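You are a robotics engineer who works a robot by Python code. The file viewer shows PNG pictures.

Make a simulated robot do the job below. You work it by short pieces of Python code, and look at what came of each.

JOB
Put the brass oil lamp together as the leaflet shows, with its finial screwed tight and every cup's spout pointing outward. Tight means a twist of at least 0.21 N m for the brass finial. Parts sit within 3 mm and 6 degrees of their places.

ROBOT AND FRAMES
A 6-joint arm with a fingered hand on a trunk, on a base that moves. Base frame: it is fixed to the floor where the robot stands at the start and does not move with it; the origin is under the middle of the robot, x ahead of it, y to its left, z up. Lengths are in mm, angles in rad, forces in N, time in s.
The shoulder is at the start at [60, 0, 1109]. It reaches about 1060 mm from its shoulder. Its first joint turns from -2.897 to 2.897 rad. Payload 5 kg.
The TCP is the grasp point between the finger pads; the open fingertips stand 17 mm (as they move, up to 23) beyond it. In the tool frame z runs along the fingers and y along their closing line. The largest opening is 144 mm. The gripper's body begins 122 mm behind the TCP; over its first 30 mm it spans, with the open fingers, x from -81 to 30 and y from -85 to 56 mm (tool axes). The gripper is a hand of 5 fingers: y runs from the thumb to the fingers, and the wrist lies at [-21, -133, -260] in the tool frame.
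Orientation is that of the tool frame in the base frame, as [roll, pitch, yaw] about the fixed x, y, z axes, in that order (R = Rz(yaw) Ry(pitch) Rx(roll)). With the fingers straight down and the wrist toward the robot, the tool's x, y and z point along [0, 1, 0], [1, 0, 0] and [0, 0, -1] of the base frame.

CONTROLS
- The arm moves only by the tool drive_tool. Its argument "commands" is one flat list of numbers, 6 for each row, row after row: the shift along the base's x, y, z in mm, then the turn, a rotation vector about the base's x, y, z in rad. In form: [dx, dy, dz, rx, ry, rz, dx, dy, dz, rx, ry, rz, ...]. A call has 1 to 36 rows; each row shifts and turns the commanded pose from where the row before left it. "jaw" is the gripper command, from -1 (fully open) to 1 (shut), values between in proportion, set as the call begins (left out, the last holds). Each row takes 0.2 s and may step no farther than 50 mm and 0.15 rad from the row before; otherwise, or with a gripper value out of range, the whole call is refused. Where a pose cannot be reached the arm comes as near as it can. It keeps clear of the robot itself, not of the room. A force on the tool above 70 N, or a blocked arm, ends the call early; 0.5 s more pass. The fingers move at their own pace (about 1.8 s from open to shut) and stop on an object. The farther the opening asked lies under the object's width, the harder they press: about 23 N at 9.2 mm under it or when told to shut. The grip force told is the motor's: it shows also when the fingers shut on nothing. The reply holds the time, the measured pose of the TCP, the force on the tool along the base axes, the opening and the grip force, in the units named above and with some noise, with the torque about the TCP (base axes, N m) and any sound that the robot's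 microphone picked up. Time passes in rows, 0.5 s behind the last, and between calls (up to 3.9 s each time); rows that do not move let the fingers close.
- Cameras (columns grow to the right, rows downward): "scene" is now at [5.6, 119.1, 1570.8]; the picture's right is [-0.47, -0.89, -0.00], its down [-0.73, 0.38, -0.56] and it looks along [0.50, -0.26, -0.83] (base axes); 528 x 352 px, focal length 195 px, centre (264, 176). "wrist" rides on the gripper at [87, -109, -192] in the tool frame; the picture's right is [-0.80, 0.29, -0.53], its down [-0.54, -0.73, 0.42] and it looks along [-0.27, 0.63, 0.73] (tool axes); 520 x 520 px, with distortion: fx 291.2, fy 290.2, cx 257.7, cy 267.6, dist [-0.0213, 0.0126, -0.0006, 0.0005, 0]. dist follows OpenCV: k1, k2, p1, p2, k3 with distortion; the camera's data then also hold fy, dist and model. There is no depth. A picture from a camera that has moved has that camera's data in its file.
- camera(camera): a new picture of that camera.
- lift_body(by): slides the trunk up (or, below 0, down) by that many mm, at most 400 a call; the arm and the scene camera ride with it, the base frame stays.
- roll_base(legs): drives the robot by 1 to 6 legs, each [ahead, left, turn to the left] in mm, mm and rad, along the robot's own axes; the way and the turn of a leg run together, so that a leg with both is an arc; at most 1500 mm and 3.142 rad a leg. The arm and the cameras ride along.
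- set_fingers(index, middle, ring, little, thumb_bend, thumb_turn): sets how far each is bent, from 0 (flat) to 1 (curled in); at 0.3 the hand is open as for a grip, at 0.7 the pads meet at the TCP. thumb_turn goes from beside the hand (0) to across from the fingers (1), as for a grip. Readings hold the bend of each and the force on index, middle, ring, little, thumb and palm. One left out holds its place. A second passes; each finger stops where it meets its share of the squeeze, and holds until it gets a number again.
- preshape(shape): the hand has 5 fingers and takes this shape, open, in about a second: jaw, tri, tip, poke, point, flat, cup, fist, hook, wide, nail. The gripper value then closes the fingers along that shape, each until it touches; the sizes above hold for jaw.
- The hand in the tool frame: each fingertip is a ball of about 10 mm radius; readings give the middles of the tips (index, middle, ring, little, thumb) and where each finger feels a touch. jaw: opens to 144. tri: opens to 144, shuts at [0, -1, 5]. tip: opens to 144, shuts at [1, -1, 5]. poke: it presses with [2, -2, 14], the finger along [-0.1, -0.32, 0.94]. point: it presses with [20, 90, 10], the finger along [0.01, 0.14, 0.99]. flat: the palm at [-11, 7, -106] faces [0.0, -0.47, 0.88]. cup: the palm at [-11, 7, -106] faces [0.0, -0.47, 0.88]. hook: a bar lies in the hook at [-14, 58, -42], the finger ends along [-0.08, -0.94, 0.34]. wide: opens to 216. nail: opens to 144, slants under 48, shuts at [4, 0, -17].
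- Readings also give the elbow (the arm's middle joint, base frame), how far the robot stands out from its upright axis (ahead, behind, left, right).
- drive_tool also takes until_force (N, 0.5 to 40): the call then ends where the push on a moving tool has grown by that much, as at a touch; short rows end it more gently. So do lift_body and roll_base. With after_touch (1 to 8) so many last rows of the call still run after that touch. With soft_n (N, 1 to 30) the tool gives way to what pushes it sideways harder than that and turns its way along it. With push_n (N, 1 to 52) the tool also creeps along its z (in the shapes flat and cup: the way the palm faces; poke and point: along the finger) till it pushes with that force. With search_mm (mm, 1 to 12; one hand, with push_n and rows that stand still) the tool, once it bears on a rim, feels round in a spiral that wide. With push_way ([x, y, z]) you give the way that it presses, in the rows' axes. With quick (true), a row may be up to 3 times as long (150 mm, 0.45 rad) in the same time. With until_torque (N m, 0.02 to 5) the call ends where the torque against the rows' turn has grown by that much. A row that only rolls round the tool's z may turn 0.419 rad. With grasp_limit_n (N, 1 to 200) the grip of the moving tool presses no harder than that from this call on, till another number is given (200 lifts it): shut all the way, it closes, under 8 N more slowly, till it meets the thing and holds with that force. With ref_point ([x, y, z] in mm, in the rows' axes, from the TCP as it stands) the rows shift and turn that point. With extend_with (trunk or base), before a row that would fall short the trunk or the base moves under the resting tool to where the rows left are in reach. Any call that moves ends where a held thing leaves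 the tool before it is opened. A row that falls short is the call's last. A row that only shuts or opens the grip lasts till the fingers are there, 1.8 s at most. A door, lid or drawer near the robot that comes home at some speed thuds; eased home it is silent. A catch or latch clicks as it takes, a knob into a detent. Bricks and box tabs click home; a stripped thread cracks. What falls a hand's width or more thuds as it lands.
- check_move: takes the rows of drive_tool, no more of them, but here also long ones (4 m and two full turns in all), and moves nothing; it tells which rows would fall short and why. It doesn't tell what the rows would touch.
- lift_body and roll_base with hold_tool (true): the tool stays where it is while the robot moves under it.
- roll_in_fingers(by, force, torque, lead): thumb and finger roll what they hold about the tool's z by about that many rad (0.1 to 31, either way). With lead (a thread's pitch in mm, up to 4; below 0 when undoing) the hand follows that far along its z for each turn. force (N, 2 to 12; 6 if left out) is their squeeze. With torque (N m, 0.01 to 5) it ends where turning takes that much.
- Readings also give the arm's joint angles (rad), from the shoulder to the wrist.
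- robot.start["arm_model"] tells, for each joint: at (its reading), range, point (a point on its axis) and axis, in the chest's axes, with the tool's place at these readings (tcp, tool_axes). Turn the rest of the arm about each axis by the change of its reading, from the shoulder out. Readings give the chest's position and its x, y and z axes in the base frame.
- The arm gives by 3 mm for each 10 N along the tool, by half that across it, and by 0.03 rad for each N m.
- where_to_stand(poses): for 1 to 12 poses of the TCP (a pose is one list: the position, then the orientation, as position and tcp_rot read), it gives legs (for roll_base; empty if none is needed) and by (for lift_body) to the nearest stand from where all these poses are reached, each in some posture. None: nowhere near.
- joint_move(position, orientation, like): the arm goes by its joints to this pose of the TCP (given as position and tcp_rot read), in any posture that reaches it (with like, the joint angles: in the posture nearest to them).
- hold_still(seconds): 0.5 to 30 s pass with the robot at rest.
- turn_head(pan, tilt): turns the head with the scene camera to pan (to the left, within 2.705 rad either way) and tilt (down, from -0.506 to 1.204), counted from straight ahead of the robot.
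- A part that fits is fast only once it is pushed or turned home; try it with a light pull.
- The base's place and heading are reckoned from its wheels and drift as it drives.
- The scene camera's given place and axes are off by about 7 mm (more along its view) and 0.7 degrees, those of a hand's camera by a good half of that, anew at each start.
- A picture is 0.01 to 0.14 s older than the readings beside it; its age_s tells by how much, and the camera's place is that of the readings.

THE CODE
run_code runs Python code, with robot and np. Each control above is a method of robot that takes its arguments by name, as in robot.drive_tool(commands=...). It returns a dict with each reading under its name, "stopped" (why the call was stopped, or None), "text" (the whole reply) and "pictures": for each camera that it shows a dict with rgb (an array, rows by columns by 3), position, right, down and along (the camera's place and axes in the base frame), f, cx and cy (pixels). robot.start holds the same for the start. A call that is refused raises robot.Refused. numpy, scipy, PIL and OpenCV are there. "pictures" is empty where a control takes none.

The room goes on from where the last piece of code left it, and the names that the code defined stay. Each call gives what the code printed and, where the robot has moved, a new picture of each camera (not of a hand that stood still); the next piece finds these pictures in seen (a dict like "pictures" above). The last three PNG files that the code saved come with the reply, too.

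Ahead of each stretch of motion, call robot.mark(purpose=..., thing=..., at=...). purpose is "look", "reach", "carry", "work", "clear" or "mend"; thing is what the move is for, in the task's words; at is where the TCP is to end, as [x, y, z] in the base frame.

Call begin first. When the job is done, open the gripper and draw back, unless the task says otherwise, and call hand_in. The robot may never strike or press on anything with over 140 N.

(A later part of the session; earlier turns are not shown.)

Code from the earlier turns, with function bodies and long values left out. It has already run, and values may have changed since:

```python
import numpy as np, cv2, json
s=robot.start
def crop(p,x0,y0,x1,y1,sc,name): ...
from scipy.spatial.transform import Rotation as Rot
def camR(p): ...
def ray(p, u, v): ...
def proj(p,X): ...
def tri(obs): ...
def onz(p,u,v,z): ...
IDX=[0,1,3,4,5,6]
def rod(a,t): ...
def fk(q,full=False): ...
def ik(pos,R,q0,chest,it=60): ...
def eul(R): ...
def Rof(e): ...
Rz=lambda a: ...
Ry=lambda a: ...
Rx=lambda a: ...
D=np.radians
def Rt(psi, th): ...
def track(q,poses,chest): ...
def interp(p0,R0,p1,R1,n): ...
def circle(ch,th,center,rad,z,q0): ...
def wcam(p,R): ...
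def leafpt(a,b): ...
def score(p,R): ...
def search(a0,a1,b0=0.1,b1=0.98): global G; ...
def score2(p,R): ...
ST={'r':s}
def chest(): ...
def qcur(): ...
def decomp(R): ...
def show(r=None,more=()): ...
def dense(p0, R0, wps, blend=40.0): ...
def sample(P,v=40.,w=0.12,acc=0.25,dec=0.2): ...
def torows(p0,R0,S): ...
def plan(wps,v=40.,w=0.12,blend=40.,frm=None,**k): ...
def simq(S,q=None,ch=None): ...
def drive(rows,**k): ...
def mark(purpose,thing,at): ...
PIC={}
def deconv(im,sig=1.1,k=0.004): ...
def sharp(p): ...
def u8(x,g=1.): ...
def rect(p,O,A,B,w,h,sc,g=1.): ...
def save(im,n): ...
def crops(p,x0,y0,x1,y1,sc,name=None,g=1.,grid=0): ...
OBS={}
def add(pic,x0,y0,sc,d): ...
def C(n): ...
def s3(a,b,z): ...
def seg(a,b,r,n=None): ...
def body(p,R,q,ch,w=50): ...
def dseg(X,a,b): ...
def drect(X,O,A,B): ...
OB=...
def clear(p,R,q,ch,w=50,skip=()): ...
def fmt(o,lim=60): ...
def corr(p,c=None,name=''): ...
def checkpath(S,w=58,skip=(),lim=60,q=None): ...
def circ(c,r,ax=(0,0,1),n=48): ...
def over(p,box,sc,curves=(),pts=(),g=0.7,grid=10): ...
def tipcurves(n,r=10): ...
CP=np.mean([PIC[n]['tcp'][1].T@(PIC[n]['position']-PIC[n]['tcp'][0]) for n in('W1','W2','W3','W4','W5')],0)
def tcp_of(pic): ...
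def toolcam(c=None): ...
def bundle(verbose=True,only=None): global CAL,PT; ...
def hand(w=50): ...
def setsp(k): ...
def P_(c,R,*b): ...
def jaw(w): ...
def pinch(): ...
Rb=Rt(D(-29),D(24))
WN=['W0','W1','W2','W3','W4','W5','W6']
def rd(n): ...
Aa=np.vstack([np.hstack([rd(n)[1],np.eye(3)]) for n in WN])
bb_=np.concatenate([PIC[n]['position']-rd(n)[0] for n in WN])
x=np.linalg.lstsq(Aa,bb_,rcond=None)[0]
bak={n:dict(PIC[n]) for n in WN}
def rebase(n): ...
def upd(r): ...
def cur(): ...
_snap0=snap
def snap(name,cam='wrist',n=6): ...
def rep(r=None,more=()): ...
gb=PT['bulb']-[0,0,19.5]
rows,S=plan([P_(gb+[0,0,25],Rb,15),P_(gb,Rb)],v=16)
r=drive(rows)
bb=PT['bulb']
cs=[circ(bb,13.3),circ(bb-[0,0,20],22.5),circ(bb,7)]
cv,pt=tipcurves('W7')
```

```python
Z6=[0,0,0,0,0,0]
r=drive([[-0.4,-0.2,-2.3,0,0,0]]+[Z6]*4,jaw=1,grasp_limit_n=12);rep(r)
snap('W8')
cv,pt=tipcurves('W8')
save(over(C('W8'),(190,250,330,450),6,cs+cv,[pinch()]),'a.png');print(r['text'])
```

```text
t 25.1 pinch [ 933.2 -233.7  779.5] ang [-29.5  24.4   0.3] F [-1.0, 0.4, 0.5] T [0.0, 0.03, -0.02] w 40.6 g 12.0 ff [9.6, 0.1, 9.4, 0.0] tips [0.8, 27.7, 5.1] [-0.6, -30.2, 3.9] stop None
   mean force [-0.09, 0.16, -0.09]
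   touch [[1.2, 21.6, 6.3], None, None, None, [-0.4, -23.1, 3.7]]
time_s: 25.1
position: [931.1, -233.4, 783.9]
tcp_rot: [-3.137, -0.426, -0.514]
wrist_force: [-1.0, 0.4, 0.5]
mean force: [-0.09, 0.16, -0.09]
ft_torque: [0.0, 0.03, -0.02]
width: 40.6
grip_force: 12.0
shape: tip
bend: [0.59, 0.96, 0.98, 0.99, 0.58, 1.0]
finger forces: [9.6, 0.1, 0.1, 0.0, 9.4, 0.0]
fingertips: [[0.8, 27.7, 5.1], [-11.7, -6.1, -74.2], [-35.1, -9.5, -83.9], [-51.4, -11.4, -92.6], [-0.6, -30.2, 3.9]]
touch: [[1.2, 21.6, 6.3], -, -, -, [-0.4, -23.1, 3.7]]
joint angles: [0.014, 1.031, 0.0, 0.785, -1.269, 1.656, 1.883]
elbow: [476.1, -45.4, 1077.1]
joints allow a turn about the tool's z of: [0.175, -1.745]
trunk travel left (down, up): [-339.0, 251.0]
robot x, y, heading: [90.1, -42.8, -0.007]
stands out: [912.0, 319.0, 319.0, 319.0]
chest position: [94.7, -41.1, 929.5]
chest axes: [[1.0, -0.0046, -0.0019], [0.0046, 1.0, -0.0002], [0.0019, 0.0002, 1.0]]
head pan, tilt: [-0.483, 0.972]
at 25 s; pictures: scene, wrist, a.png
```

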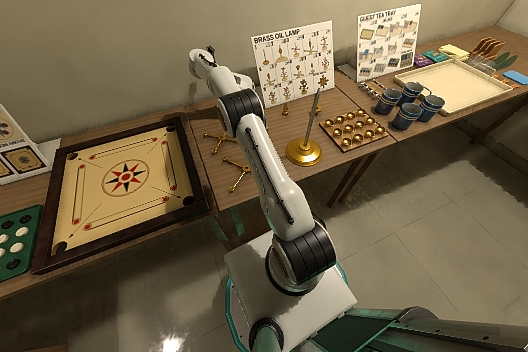

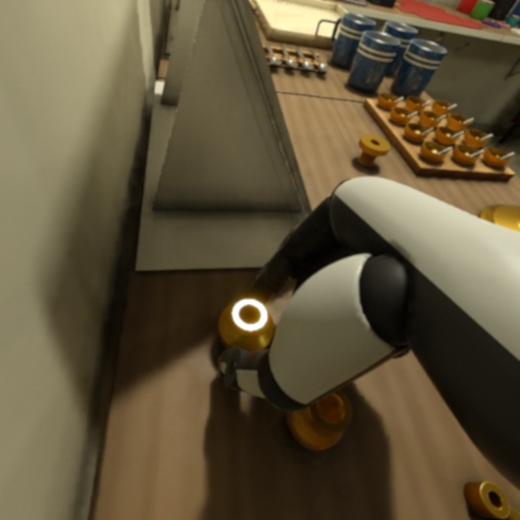

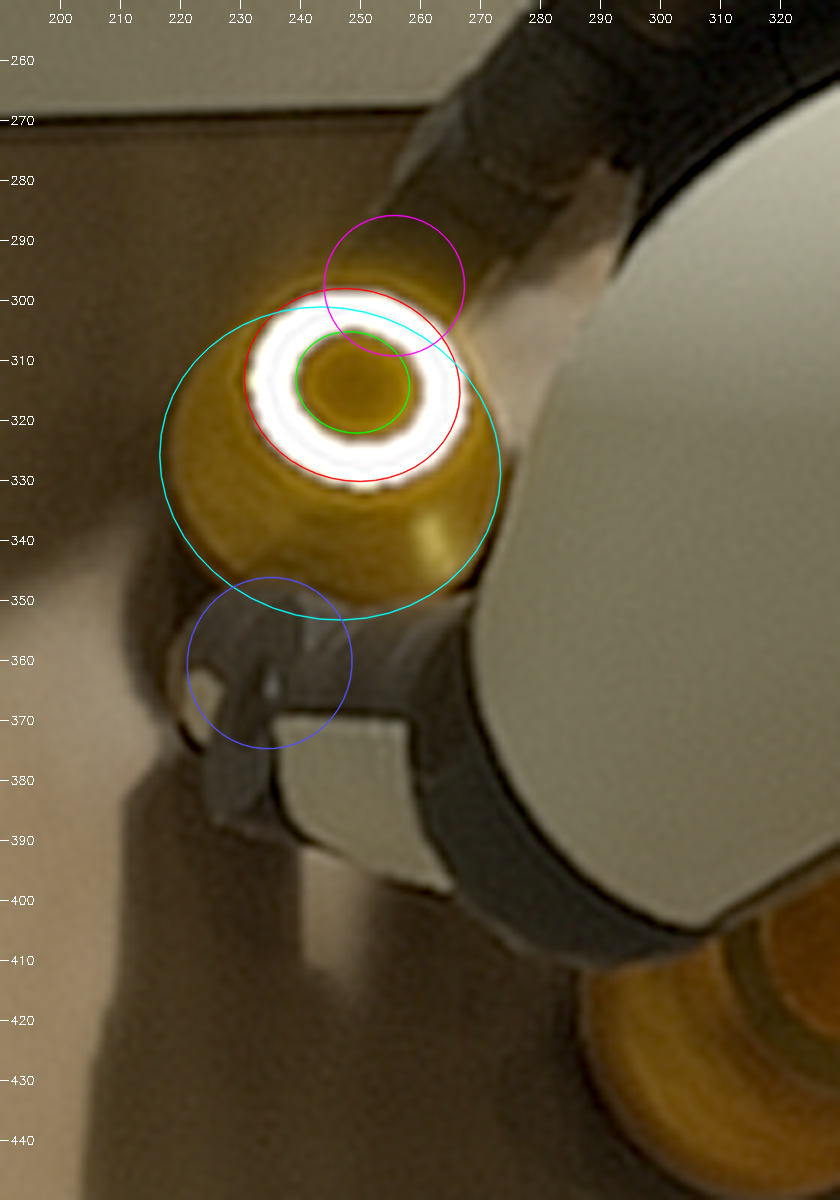

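```python
p8,R8=cur();up_t=R8.T@[0,0,1.];print('up in tool',up_t)
OB['rod']=([505.5,-313.5,800],[504.5,-313.3,1045],6)
c0=pinch()
R1=Rt(D(-8),D(24));c1=np.array([690,-205,985.])
print(proj(wcam(*P_(c1,R1)),[PT['rodtop'],PT['rodbot'],PT['crown'],PT['small'],PT['big']]))
rows,S=plan([P_(c0+[-3,2,95],Rb,45),P_(c1,R1)],v=40);Q,E,m=checkpath(S,45)
R2=Rt(D(42),D(24));rt=PT['rodtop']
c2=rt+[0,0,48]+Rz(D(42))@[-25,55,0]
print(c2,proj(wcam(*P_(c2,R2)),[PT['rodtop'],PT['rodbot'],PT['crown'],PT['small'],PT['big']]))
rows2,S2_=plan([P_(c2,R2),P_(rt+[0,0,30],R2),P_(rt*[1,1,0]+[0,0,819],R2)],frm=P_(c1,R1));checkpath(S2_,45,q=Q[-1])
mark('carry','bulb-shaped spacer',rt*[1,1,0]+[0,0,823])
r=drive(rows);rep(r)
snap('W9',n=10)
crops(PIC['W9'],0,0,520,520,2.6,'a.png',0.8)
```

```text
up in tool [ 0.413 -0.004 -0.911]
[[483.474 236.432]
 [359.615 346.054]
 [265.51  239.613]
 [218.424 419.684]
 [342.757 567.791]]
rows 13 ikerr 0.0 q end [ 0.04 -0.05  1.88 -1.15  1.32  1.73] min|q6| 1.32 q4 0.74 1.88 maxdq 0.22 clear {'sp1': 16, 'sp3': 14, 'leaf': 18, 'wall': 26, 'table': 17}
[ 449.038 -289.173 1096.256] [[237.905 299.444]
 [221.68  373.546]
 [259.666 267.397]
 [110.719 322.322]
 [ 58.341 444.979]]
rows 19 ikerr 0.0 q end [ 1.   -0.2   2.47  0.95  0.57 -1.07] min|q6| 0.57 q4 1.91 2.47 maxdq 0.42 clear {'rod': 15, 'table': 47}
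t 28.2 pinch [ 690.6 -204.8  984.4] ang [-7.8 23.9  0. ] F [-0.5, 0.3, -1.7] T [-0.01, -0.01, -0.01] w 39.6 g 11.8 ff [10.1, 0.0, 10.2, 0.0] tips [1.5, 28.7, 6.7] [-0.6, -30.2, 3.9] stop None
   touch [[1.5, 21.5, 5.1], None, None, None, [-1.1, -21.7, 3.9]]
at 28 s; pictures: scene, wrist, a.png
```

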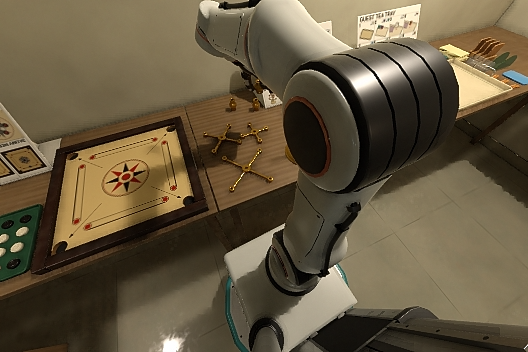

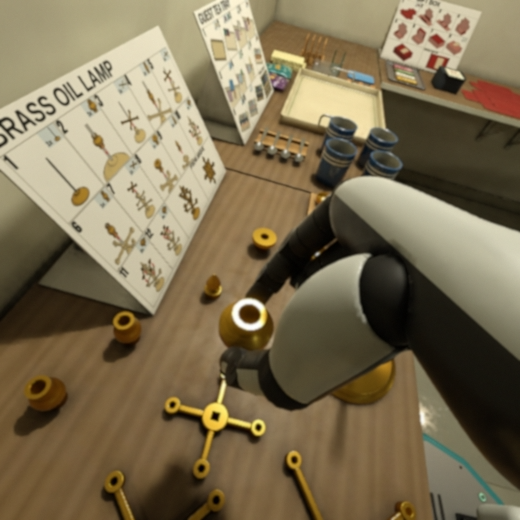

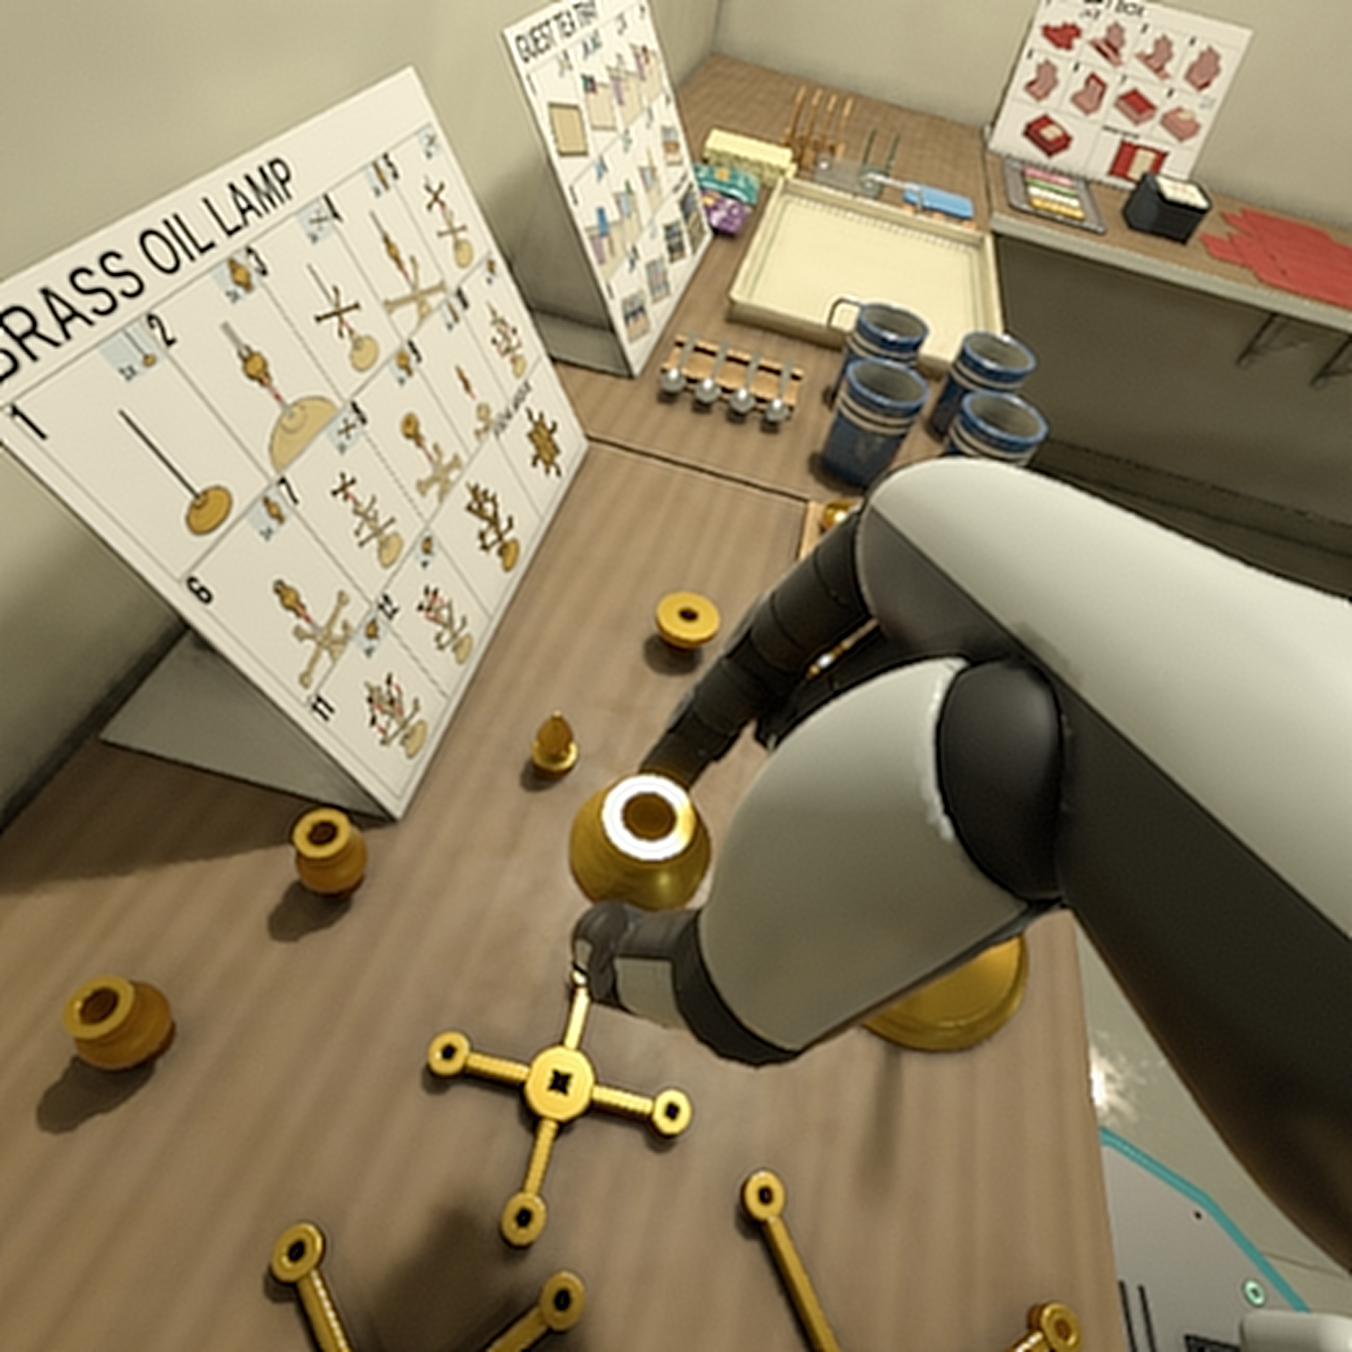

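```python
mask=np.zeros((520,520),np.uint8)
cv2.fillPoly(mask,[np.array([(218,325),(235,298),(250,290),(290,228),(330,195),(345,180),(375,176),(440,203),(520,232),(520,490),(440,420),(408,352),(300,412),(260,396),(222,385),(219,355)])],1)
def vis(p,R,X):
    u=proj(corr(wcam(p,R)),X);ui=np.clip(u,0,519).astype(int)
    return u.round(),(u>3).all(1)&(u<517).all(1)&(mask[ui[:,1],ui[:,0]]==0)
add('W9',0,0,2.6,dict(LTR=(413,66),LBR=(589,440),LBL=(398,820),sp3=(322,832),sp1=(100,1004),crown=(688,614),small=(560,1082),smallA=(448,1053),smallC=(672,1111),smallD=(523,1219),midB=(297,1251),midC=(563,1299),bigB=(764,1195),star=(545,442),trayC=(808,501),plate=(101,739),fintip=(556,712)))
add('W7',0,0,1,dict(crown=(374,144.5),plate=(137.5,273),midB=(491,498)))
add('S5',190,20,7,dict(smallC=(489,843),smallD=(367,809),midC=(346,852),bigB=(485,915),big=(393,1034)))
add('S3',120,30,7,dict(smallC=(492,815),smallD=(377,776),midC=(342,821),bigB=(472,883)))
add('S6',190,20,8,dict(fintip=(766,675)));add('W1',60,0,6,dict(fintip=(764,234)));add('W4',0,0,2.6,dict(fintip=(378,1298)))
bundle()
rt=PT['rodtop'];rodp=np.array([rt+(PT['rodbot']-rt)*t for t in(0,.15,.4,1)])
for ps,off,z in[(-25,(-45,120),1010),(-30,(-60,90),1000),(-40,(-75,20),1010),(-40,(-70,0),1030),(-45,(-60,0),1060)]:
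    R=Rt(D(ps),D(24));c=rt*[1,1,0]+Rz(D(ps))@[*off,z];p=P_(c,R)[0];q,e,_=ik(p,R,qcur(),chest());print(c.round(),*vis(p,R,rodp),q[IDX].round(2),fmt(clear(p,R,q,chest(),45)),np.linalg.norm(p+R@CP-rt).round())
```

```text
CAL [4.663 5.845 1.163] [-2.678 -1.762 -6.121] sd [0.685 1.011 1.166] [0.873 1.172 1.087] tips [-0.507 -2.307  0.221 -1.068] 
 scene [-1.633  3.118 -5.426] [-14.478 -10.617  -0.478] [-0.239  2.836 -0.002 -2.022  0.964 -0.    -0.    -0.    -0.     0.     0.     0.   ]
LTL [ 978.  -310.2 1024.8] [0.8 0.6 1.5] {'S3': 0.3, 'S2': 0.3, 'W0': 0.5, 'S0': 0.1, 'W4': 0.6, 'S4': 0.5, 'W5': 1.1, 'S6': 0.8}
LBL [ 829.5 -301.8  760.7] [0.9 0.6 2.2] {'S3': 0.3, 'S2': 0.1, 'W1': 0.4, 'W0': 0.6, 'S0': 0.3, 'W4': 0.5, 'S4': 0.6, 'W9': 0.8}
LBR [ 808.1 -722.9  762.8] [1.1 1.2 2. ] {'S3': 0.2, 'S2': 0.3, 'W1': 0.6, 'W0': 0.1, 'S0': 0.5, 'W2': 0.8, 'W4': 0.5, 'W9': 1.8}
rodbot [ 505.4 -313.5  797.4] [2.1 1.2 2.4] {'S3': 0.9, 'S2': 0.6, 'W1': 0.4, 'W0': 0.5, 'S0': 0.5, 'S4': 0.1, 'S6': 0.3}
rodtop [ 503.9 -312.7 1048.2] [3.1 1.4 2. ] {'S3': 0.5, 'S2': 0.8, 'W0': 0.2, 'S0': 0.3, 'S6': 0.4}
big [531.5 -58.9 772.1] [3.  1.3 3. ] {'S3': 0.2, 'S2': 0.3, 'W0': 0.1, 'S0': 0.1, 'S4': 0.2, 'S5': 0.1}
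mid [734.2 -32.4 770.3] [7.2 1.6 7. ] {'S3': 0.2, 'S2': 0.2, 'S0': 0.3, 'S4': 0.1, 'S6': 0.3}
small [ 696.7 -175.3  772.2] [0.8 0.9 3.3] {'S3': 0.2, 'S2': 0.3, 'S0': 0.5, 'S4': 0.6, 'W9': 0.1}
crown [ 682.9 -501.5  790.5] [1.  1.  1.7] {'S3': 0.2, 'S2': 0.2, 'W1': 0.6, 'W0': 0.0, 'S0': 0.2, 'W9': 0.6, 'W7': 0.3}
trayA [ 605.6 -465.   770.3] [3.8 1.5 3.1] {'S3': 0.7, 'S2': 0.3, 'W1': 0.1, 'S0': 0.2}
trayB [ 417.2 -453.4  773.1] [1.3 1.1 1.7] {'S3': 0.4, 'S2': 0.2, 'W1': 0.3, 'W0': 0.7, 'S0': 0.8, 'W6': 0.2, 'S5': 1.3}
sp1 [ 901.4 -158.   815.5] [0.8 0.5 2.1] {'S3': 0.7, 'S2': 0.3, 'W0': 0.7, 'S0': 0.3, 'S4': 0.3, 'W5': 0.2, 'W9': 0.3}
bulb [ 933.8 -232.6  799.6] [0.5 0.4 1.7] {'S3': 0.1, 'S2': 0.5, 'W4': 0.2, 'S4': 0.0, 'W5': 0.1, 'W6': 0.1}
sp3 [ 847.5 -258.7  814.8] [0.6 0.5 1.8] {'S3': 0.8, 'S2': 0.4, 'W1': 0.3, 'S0': 0.6, 'W4': 0.6, 'S4': 0.2, 'W5': 1.2, 'W9': 0.0}
star [ 833.9 -653.1  801.9] [1.1 1.2 2. ] {'S3': 0.1, 'S2': 0.4, 'W1': 0.4, 'W0': 0.2, 'S0': 0.3, 'W2': 0.6, 'W3': 1.2, 'W4': 0.5, 'W9': 0.5}
LTR [ 958.2 -730.9 1023.7] [1.  1.3 1.5] {'W0': 0.2, 'S0': 0.5, 'W2': 1.1, 'W3': 0.2, 'W5': 0.2, 'W9': 0.6}
plate [1022.5 -311.9  757.3] [0.6 0.9 1.9] {'W5': 0.1, 'S4': 0.6, 'W6': 0.6, 'W9': 0.8, 'W7': 0.2}
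smallA [ 754.3 -177.7  771.5] [0.7 0.6 2. ] {'W5': 1.1, 'S4': 0.5, 'S3': 0.7, 'W6': 0.2, 'W9': 0.6}
smallB [ 693.7 -233.6  773.9] [1.1 1.  2.9] {'W5': 0.0, 'S4': 0.3, 'S3': 0.4}
midB [790.6 -88.6 772.3] [0.6 0.5 1.6] {'W6': 0.8, 'S5': 0.5, 'S3': 0.4, 'W9': 0.3, 'W7': 0.4}
trayC [ 590.1 -706.1  771.9] [1.4 1.5 1.8] {'W6': 0.4, 'W1': 0.3, 'W9': 0.6}
smallC [ 638.  -173.3  770.1] [0.8 0.9 3.3] {'W9': 0.0, 'S5': 0.2, 'S3': 0.1}
smallD [ 699.1 -116.4  773. ] [0.7 0.7 3.6] {'W9': 0.1, 'S5': 0.4, 'S3': 0.5}
midC [674.1 -91.2 770.9] [0.7 0.6 3.4] {'W9': 0.0, 'S5': 0.3, 'S3': 0.2}
bigB [ 587.7 -145.5  770.8] [1.  0.8 3.4] {'W9': 0.1, 'S5': 0.2, 'S3': 0.7}
fintip [ 752.1 -366.7  814.9] [1.  0.8 3.3] {'W9': 1.4, 'S6': 0.6, 'W1': 2.8, 'W4': 0.5}
[ 514. -185. 1010.] [[246. 186.]
 [241. 215.]
 [235. 253.]
 [225. 312.]] [ True  True  True  True] [-0.1  -0.43  2.15 -1.31  1.79  1.78] {} 291.0
[ 497. -205. 1000.] [[221. 190.]
 [218. 221.]
 [215. 261.]
 [209. 321.]] [ True  True  True  True] [-0.05 -0.43  2.18 -1.32  1.8   1.82] {} 265.0
[ 459. -249. 1010.] [[168. 246.]
 [171. 275.]
 [174. 311.]
 [180. 362.]] [ True  True  True  True] [ 0.09 -0.45  2.17 -1.34  1.87  1.8 ] {} 230.0
[ 450. -268. 1030.] [[163. 283.]
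 [167. 307.]
 [171. 337.]
 [177. 381.]] [ True  True  True  True] [ 0.16 -0.47  2.14 -1.34  1.86  1.71] {} 234.0
[ 461. -270. 1060.] [[177. 307.]
 [179. 327.]
 [181. 352.]
 [184. 389.]] [ True  True  True  True] [ 0.15 -0.39  2.   -1.41  2.    1.68] {'rod': 54} 258.0
at 28 s; pictures: none, as the robot has not moved
```

```python
ZT=758.
R1=Rt(D(-25),D(24));c1=np.array([512,-188,1005.])
rows,S=plan([P_(c1,R1)],v=40);Q,E,m=checkpath(S,45)
r=drive(rows);rep(r)
snap('W10',n=14)
crops(PIC['W10'],0,0,520,520,2.6,'a.png',0.8);crops(PIC['W10'],190,160,290,340,7,'b.png',0.8,10)
```

```text
rows 9 ikerr 0.0 q end [-0.09 -0.43  2.17 -1.31  1.77  1.79] min|q6| 1.33 q4 1.89 2.17 maxdq 0.08 clear {'rod': 57}
t 30.7 pinch [ 512.4 -187.8 1007.3] ang [-24.9  24.    0. ] F [0.5, 0.1, -2.4] T [0.0, 0.01, 0.01] w 39.7 g 12.1 ff [9.6, 0.1, 9.7, 0.1] tips [1.5, 28.7, 6.7] [0.8, -30.8, 4.2] stop None
   touch [[1.9, 21.6, 6.0], None, None, None, [1.4, -21.8, 3.8]]
at 31 s; pictures: scene, wrist, a.png, b.png
```

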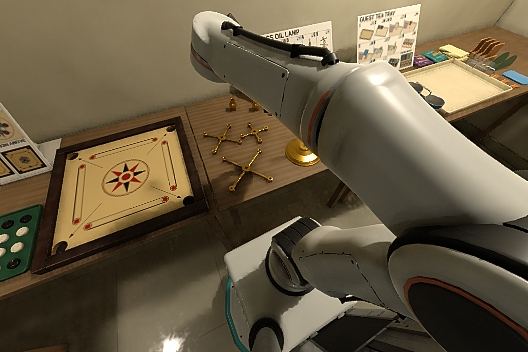

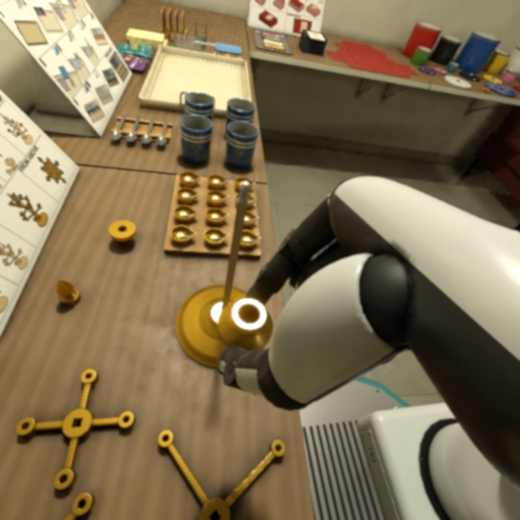

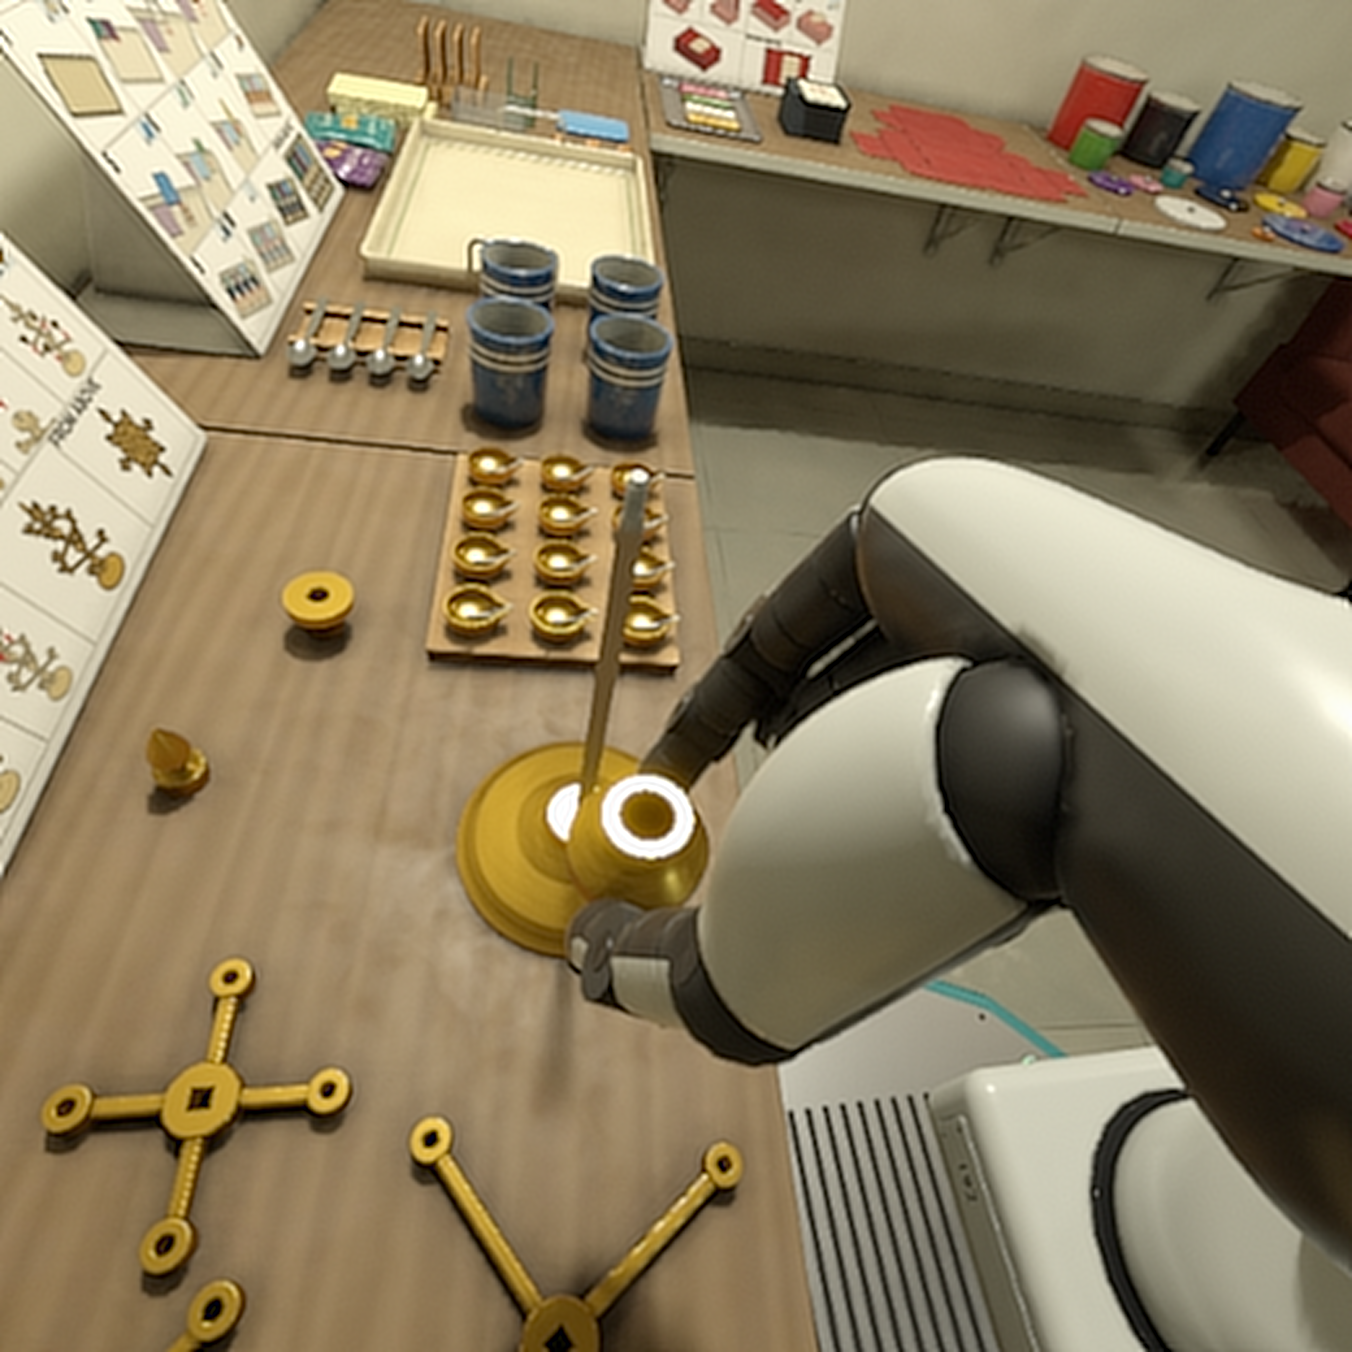

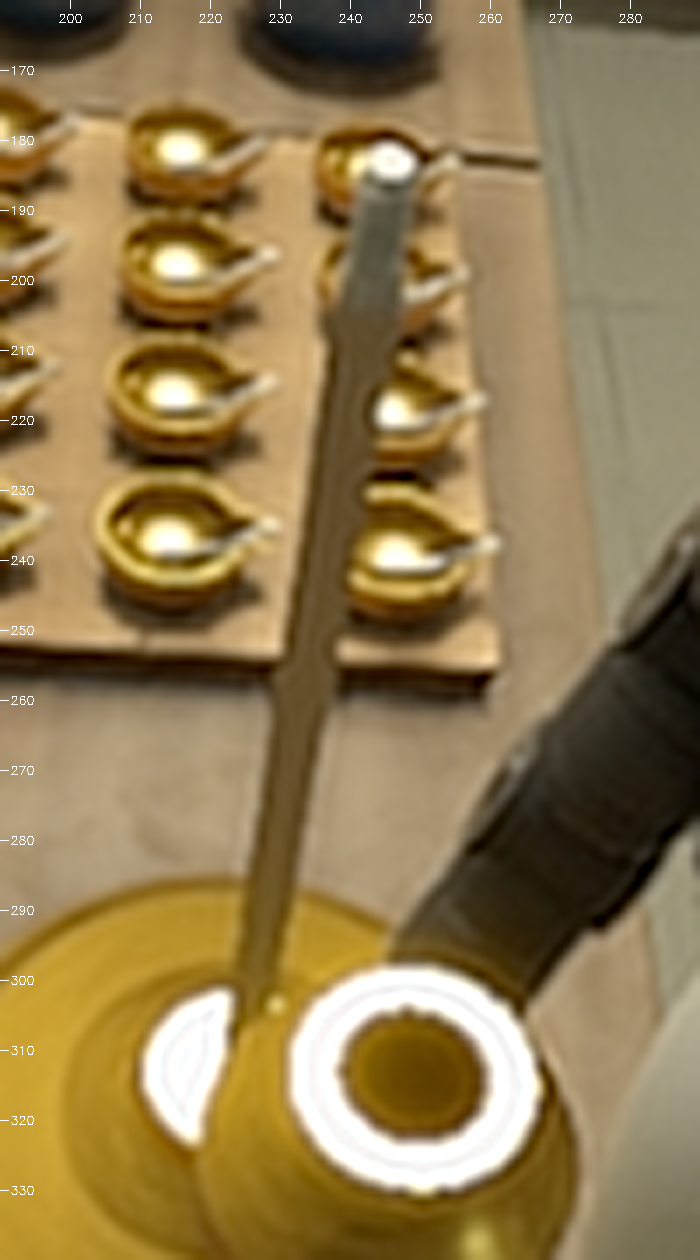

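```python
Rr=Rt(D(-45),D(24));c2=rt*[1,1,0]+Rz(D(-45))@[-52,0,1072]
print(vis(*P_(c2,Rr),rodp))
rows,S=plan([P_(c2,Rr)],v=35);Q,E,m=checkpath(S,45);print(robot.check_move(commands=rows.ravel().tolist())['text'][:200])
r=drive(rows);rep(r)
snap('W11',n=14)
crops(PIC['W11'],0,0,520,520,2.6,'a.png',0.8);crops(PIC['W11'],150,270,290,420,9,'b.png',0.8,10)
```

```text
(array([[186., 317.],
       [187., 335.],
       [188., 358.],
       [189., 393.]]), array([ True,  True,  True,  True]))
rows 7 ikerr 0.0 q end [ 0.16 -0.37  1.96 -1.42  2.01  1.65] min|q6| 1.79 q4 1.96 2.15 maxdq 0.06 clear {'rod': 43}
every row is in reach
fingertips at the last pose, as now bent (base frame): [[446.0, -298.0, 1070.0], [435.0, -241.0, 1147.0], [419.0, -221.0, 1145.0], [408.0, -207.0, 1145.0], [488.0, -255.0, 1072.0
t 32.6 pinch [ 466.3 -276.  1070.5] ang [-45.3  23.9  -0.2] F [-0.5, 0.7, -1.8] T [-0.03, 0.02, 0.0] w 39.6 g 11.6 ff [9.8, 0.1, 10.0, 0.0] tips [1.5, 28.7, 6.7] [-0.4, -30.2, 4.1] stop None
   touch [[2.5, 21.3, 6.2], None, None, None, [-0.4, -21.9, 4.8]]
at 33 s; pictures: scene, wrist, a.png, b.png
```

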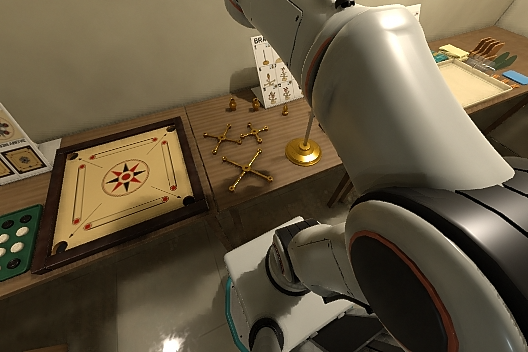

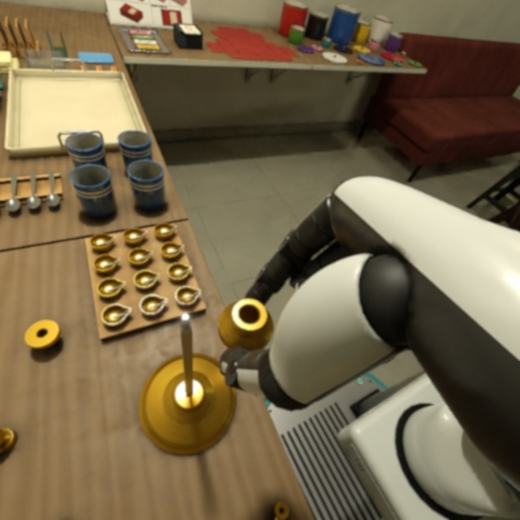

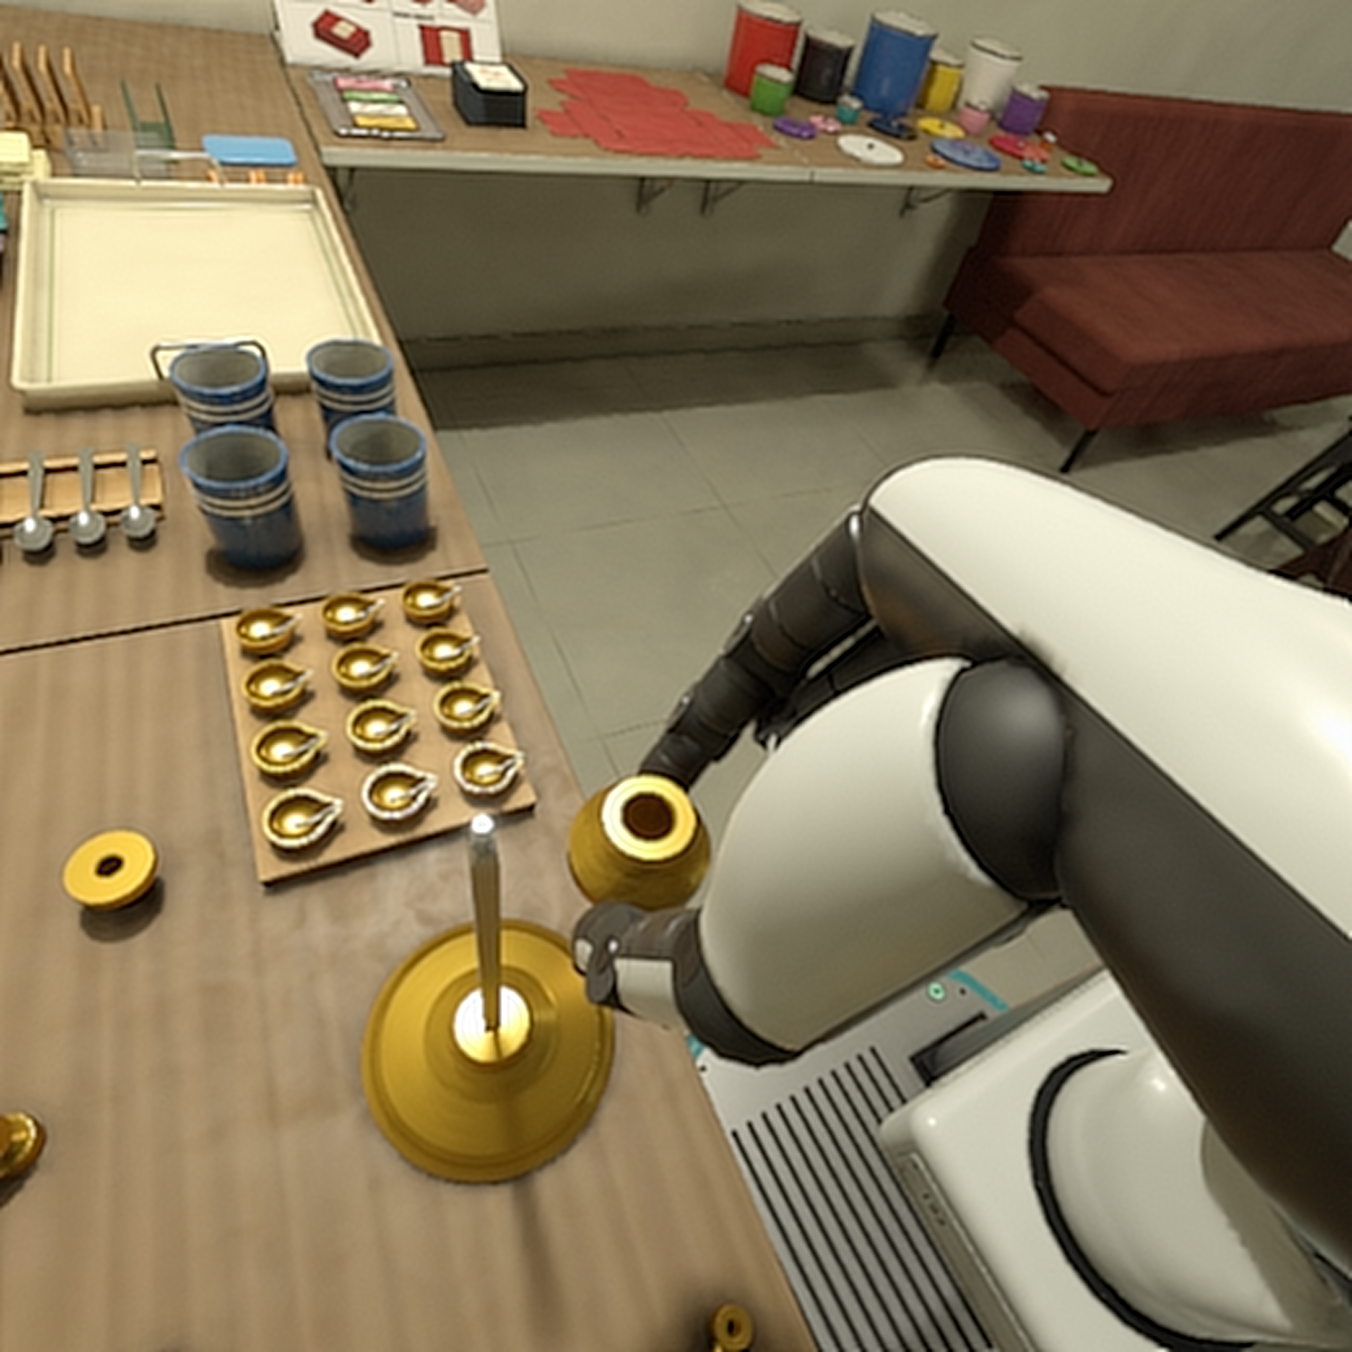

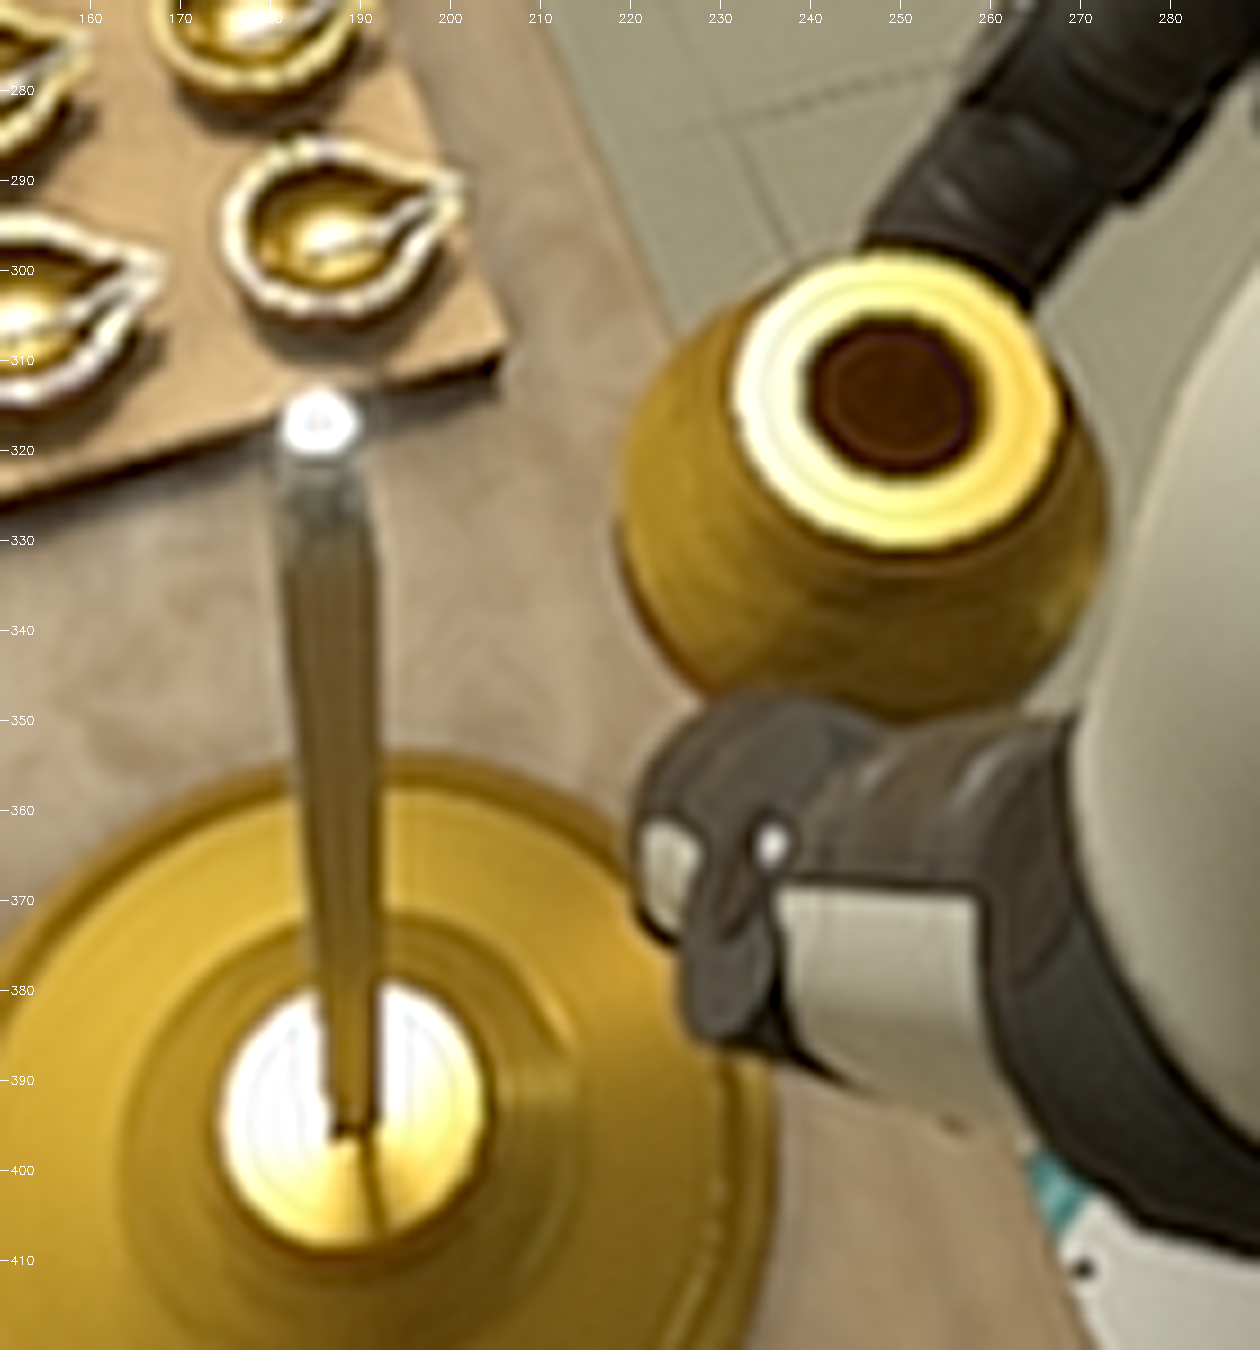

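```python
add('W11',0,0,1,dict(rodtop=(185.6,317),rodbot=(189.3,393.8)));add('W10',0,0,1,dict(rodtop=(245.6,183)))
add('W11',0,0,2.6,dict(crown=(110,866),trayA=(262,879),trayB=(535,804),trayC=(221,619),bigC=(732,1326)))
add('W10',0,0,2.6,dict(crown=(318,594),trayA=(428,652),trayB=(679,663),trayC=(459,451),small=(201,1099),smallA=(67,1108),smallB=(231,976),smallC=(328,1090),smallD=(166,1246),midC=(213,1309),bigB=(431,1139),bigC=(723,1164),big=(560,1341),LBR=(207,431),fintip=(158,729)))
add('S5',190,20,7,dict(bigC=(562,1110)));add('W9',0,0,2.6,dict(bigC=(1059,1326)))
for n in('S0','S2','S3','S6','W0'):OBS['rodtop'].pop(n,None)
bundle(only=('rodtop','rodbot','crown','trayA','trayB','trayC','small','smallA','smallB','smallC','smallD','big','bigB','bigC','midB','midC','mid','fintip','sp1','sp3','bulb'))
tc=toolcam();top_t=np.array([1,-0.3,5.2])+up_t*20.3
print(proj(tc,top_t),'elbow',ST['r']['elbow'])
o,d=ray(tc,249.5,314.2);t=((top_t-o)@up_t)/(d@up_t);print('ring centre in tool',o+d*t,top_t)
```

```text
CAL [4.225 5.261 0.642] [-2.375  0.739 -8.193] sd [0.665 0.949 1.109] [0.853 1.199 0.87 ] tips [-0.793 -1.601 -0.052 -0.456] 
 scene [-3.9   -0.479 -7.299] [-16.818  -7.785  -1.617] [ 0.2    3.325 -0.004 -0.675  1.943 -0.003 -0.     0.    -0.    -0.     0.     0.   ]
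rodbot [ 504.3 -312.7  799.7] [1.3 0.9 2.2] {'S3': 1.0, 'S2': 0.4, 'W1': 1.0, 'W0': 0.6, 'S0': 0.7, 'S4': 0.5, 'S6': 0.6, 'W11': 0.9}
rodtop [ 504.6 -309.8 1054.2] [0.6 1.  1.8] {'W11': 0.5, 'W10': 0.7}
big [530.4 -59.5 775. ] [0.6 0.6 2.4] {'S3': 0.5, 'S2': 0.6, 'W0': 0.4, 'S0': 0.3, 'S4': 0.4, 'S5': 0.4, 'W10': 0.1}
mid [734.4 -32.7 772.5] [7.1 1.7 7.1] {'S3': 0.2, 'S2': 0.2, 'S0': 0.3, 'S4': 0.1, 'S6': 0.2}
small [ 696.5 -174.5  778.6] [1.  0.8 3.2] {'S3': 0.6, 'S2': 0.7, 'S0': 1.0, 'S4': 0.3, 'W9': 0.5, 'W10': 1.0}
crown [ 682.3 -502.   792.3] [0.8 1.  1.7] {'S3': 0.5, 'S2': 0.2, 'W1': 0.8, 'W0': 0.3, 'S0': 0.2, 'W9': 0.6, 'W7': 0.7, 'W11': 0.8, 'W10': 1.4}
trayA [ 605.4 -466.1  772.9] [1.  1.1 2. ] {'S3': 0.3, 'S2': 0.5, 'W1': 0.7, 'S0': 0.3, 'W11': 1.7, 'W10': 0.8}
trayB [ 417.8 -452.9  775.3] [0.8 0.9 1.7] {'S3': 0.2, 'S2': 0.2, 'W1': 0.1, 'W0': 1.0, 'S0': 0.6, 'W6': 0.6, 'S5': 1.3, 'W11': 0.5, 'W10': 0.5}
sp1 [ 900.9 -158.3  816.6] [0.8 0.5 2.1] {'S3': 0.9, 'S2': 0.5, 'W0': 0.6, 'S0': 0.4, 'S4': 0.4, 'W5': 0.4, 'W9': 0.8}
bulb [ 933.6 -233.   800.3] [0.5 0.4 1.6] {'S3': 0.3, 'S2': 0.7, 'W4': 0.1, 'S4': 0.2, 'W5': 0.2, 'W6': 0.2}
sp3 [ 847.2 -259.2  815.6] [0.6 0.5 1.7] {'S3': 1.1, 'S2': 0.5, 'W1': 0.3, 'S0': 0.7, 'W4': 0.4, 'S4': 0.3, 'W5': 1.3, 'W9': 0.4}
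smallA [ 754.8 -177.6  774.2] [0.6 0.5 1.9] {'W5': 1.6, 'S4': 0.7, 'S3': 0.7, 'W6': 0.3, 'W9': 0.7, 'W10': 2.0}
smallB [ 694.9 -233.   778.9] [0.5 0.7 1.8] {'W5': 0.2, 'S4': 0.5, 'S3': 0.9, 'W10': 0.3}
midB [789.8 -88.7 773.1] [0.6 0.5 1.6] {'W6': 0.8, 'S5': 0.8, 'S3': 0.5, 'W9': 0.7, 'W7': 0.4}
trayC [ 590.  -706.6  774.6] [0.9 1.5 1.8] {'W6': 0.6, 'W1': 0.2, 'W9': 0.8, 'W11': 1.7, 'W10': 1.6}
smallC [ 638.7 -172.5  777.7] [0.9 0.9 4. ] {'W9': 0.4, 'S5': 0.8, 'S3': 1.0, 'W10': 1.0}
smallD [ 698.7 -116.4  779.7] [0.7 0.5 2.8] {'W9': 0.2, 'S5': 0.7, 'S3': 0.8, 'W10': 0.3}
midC [674.4 -91.5 781. ] [0.8 0.5 3.7] {'W9': 0.5, 'S5': 1.5, 'S3': 1.2, 'W10': 0.6}
bigB [ 588.7 -145.3  777.3] [0.8 0.6 3. ] {'W9': 0.3, 'S5': 0.9, 'S3': 0.7, 'W10': 0.5}
fintip [ 750.8 -367.2  816.8] [1.3 1.  2.5] {'W9': 0.9, 'S6': 0.3, 'W1': 2.9, 'W4': 1.9, 'W10': 1.2}
bigC [ 442.9 -118.5  774.1] [1.1 0.6 2.8] {'W11': 1.0, 'W10': 0.7, 'S5': 0.2, 'W9': 0.3}
[[247.905 312.272]] elbow [67.9, -27.1, 1275.3]
ring centre in tool [  7.907  -1.479 -13.953] [  9.389  -0.385 -13.286]
at 33 s; pictures: none, as the robot has not moved
```

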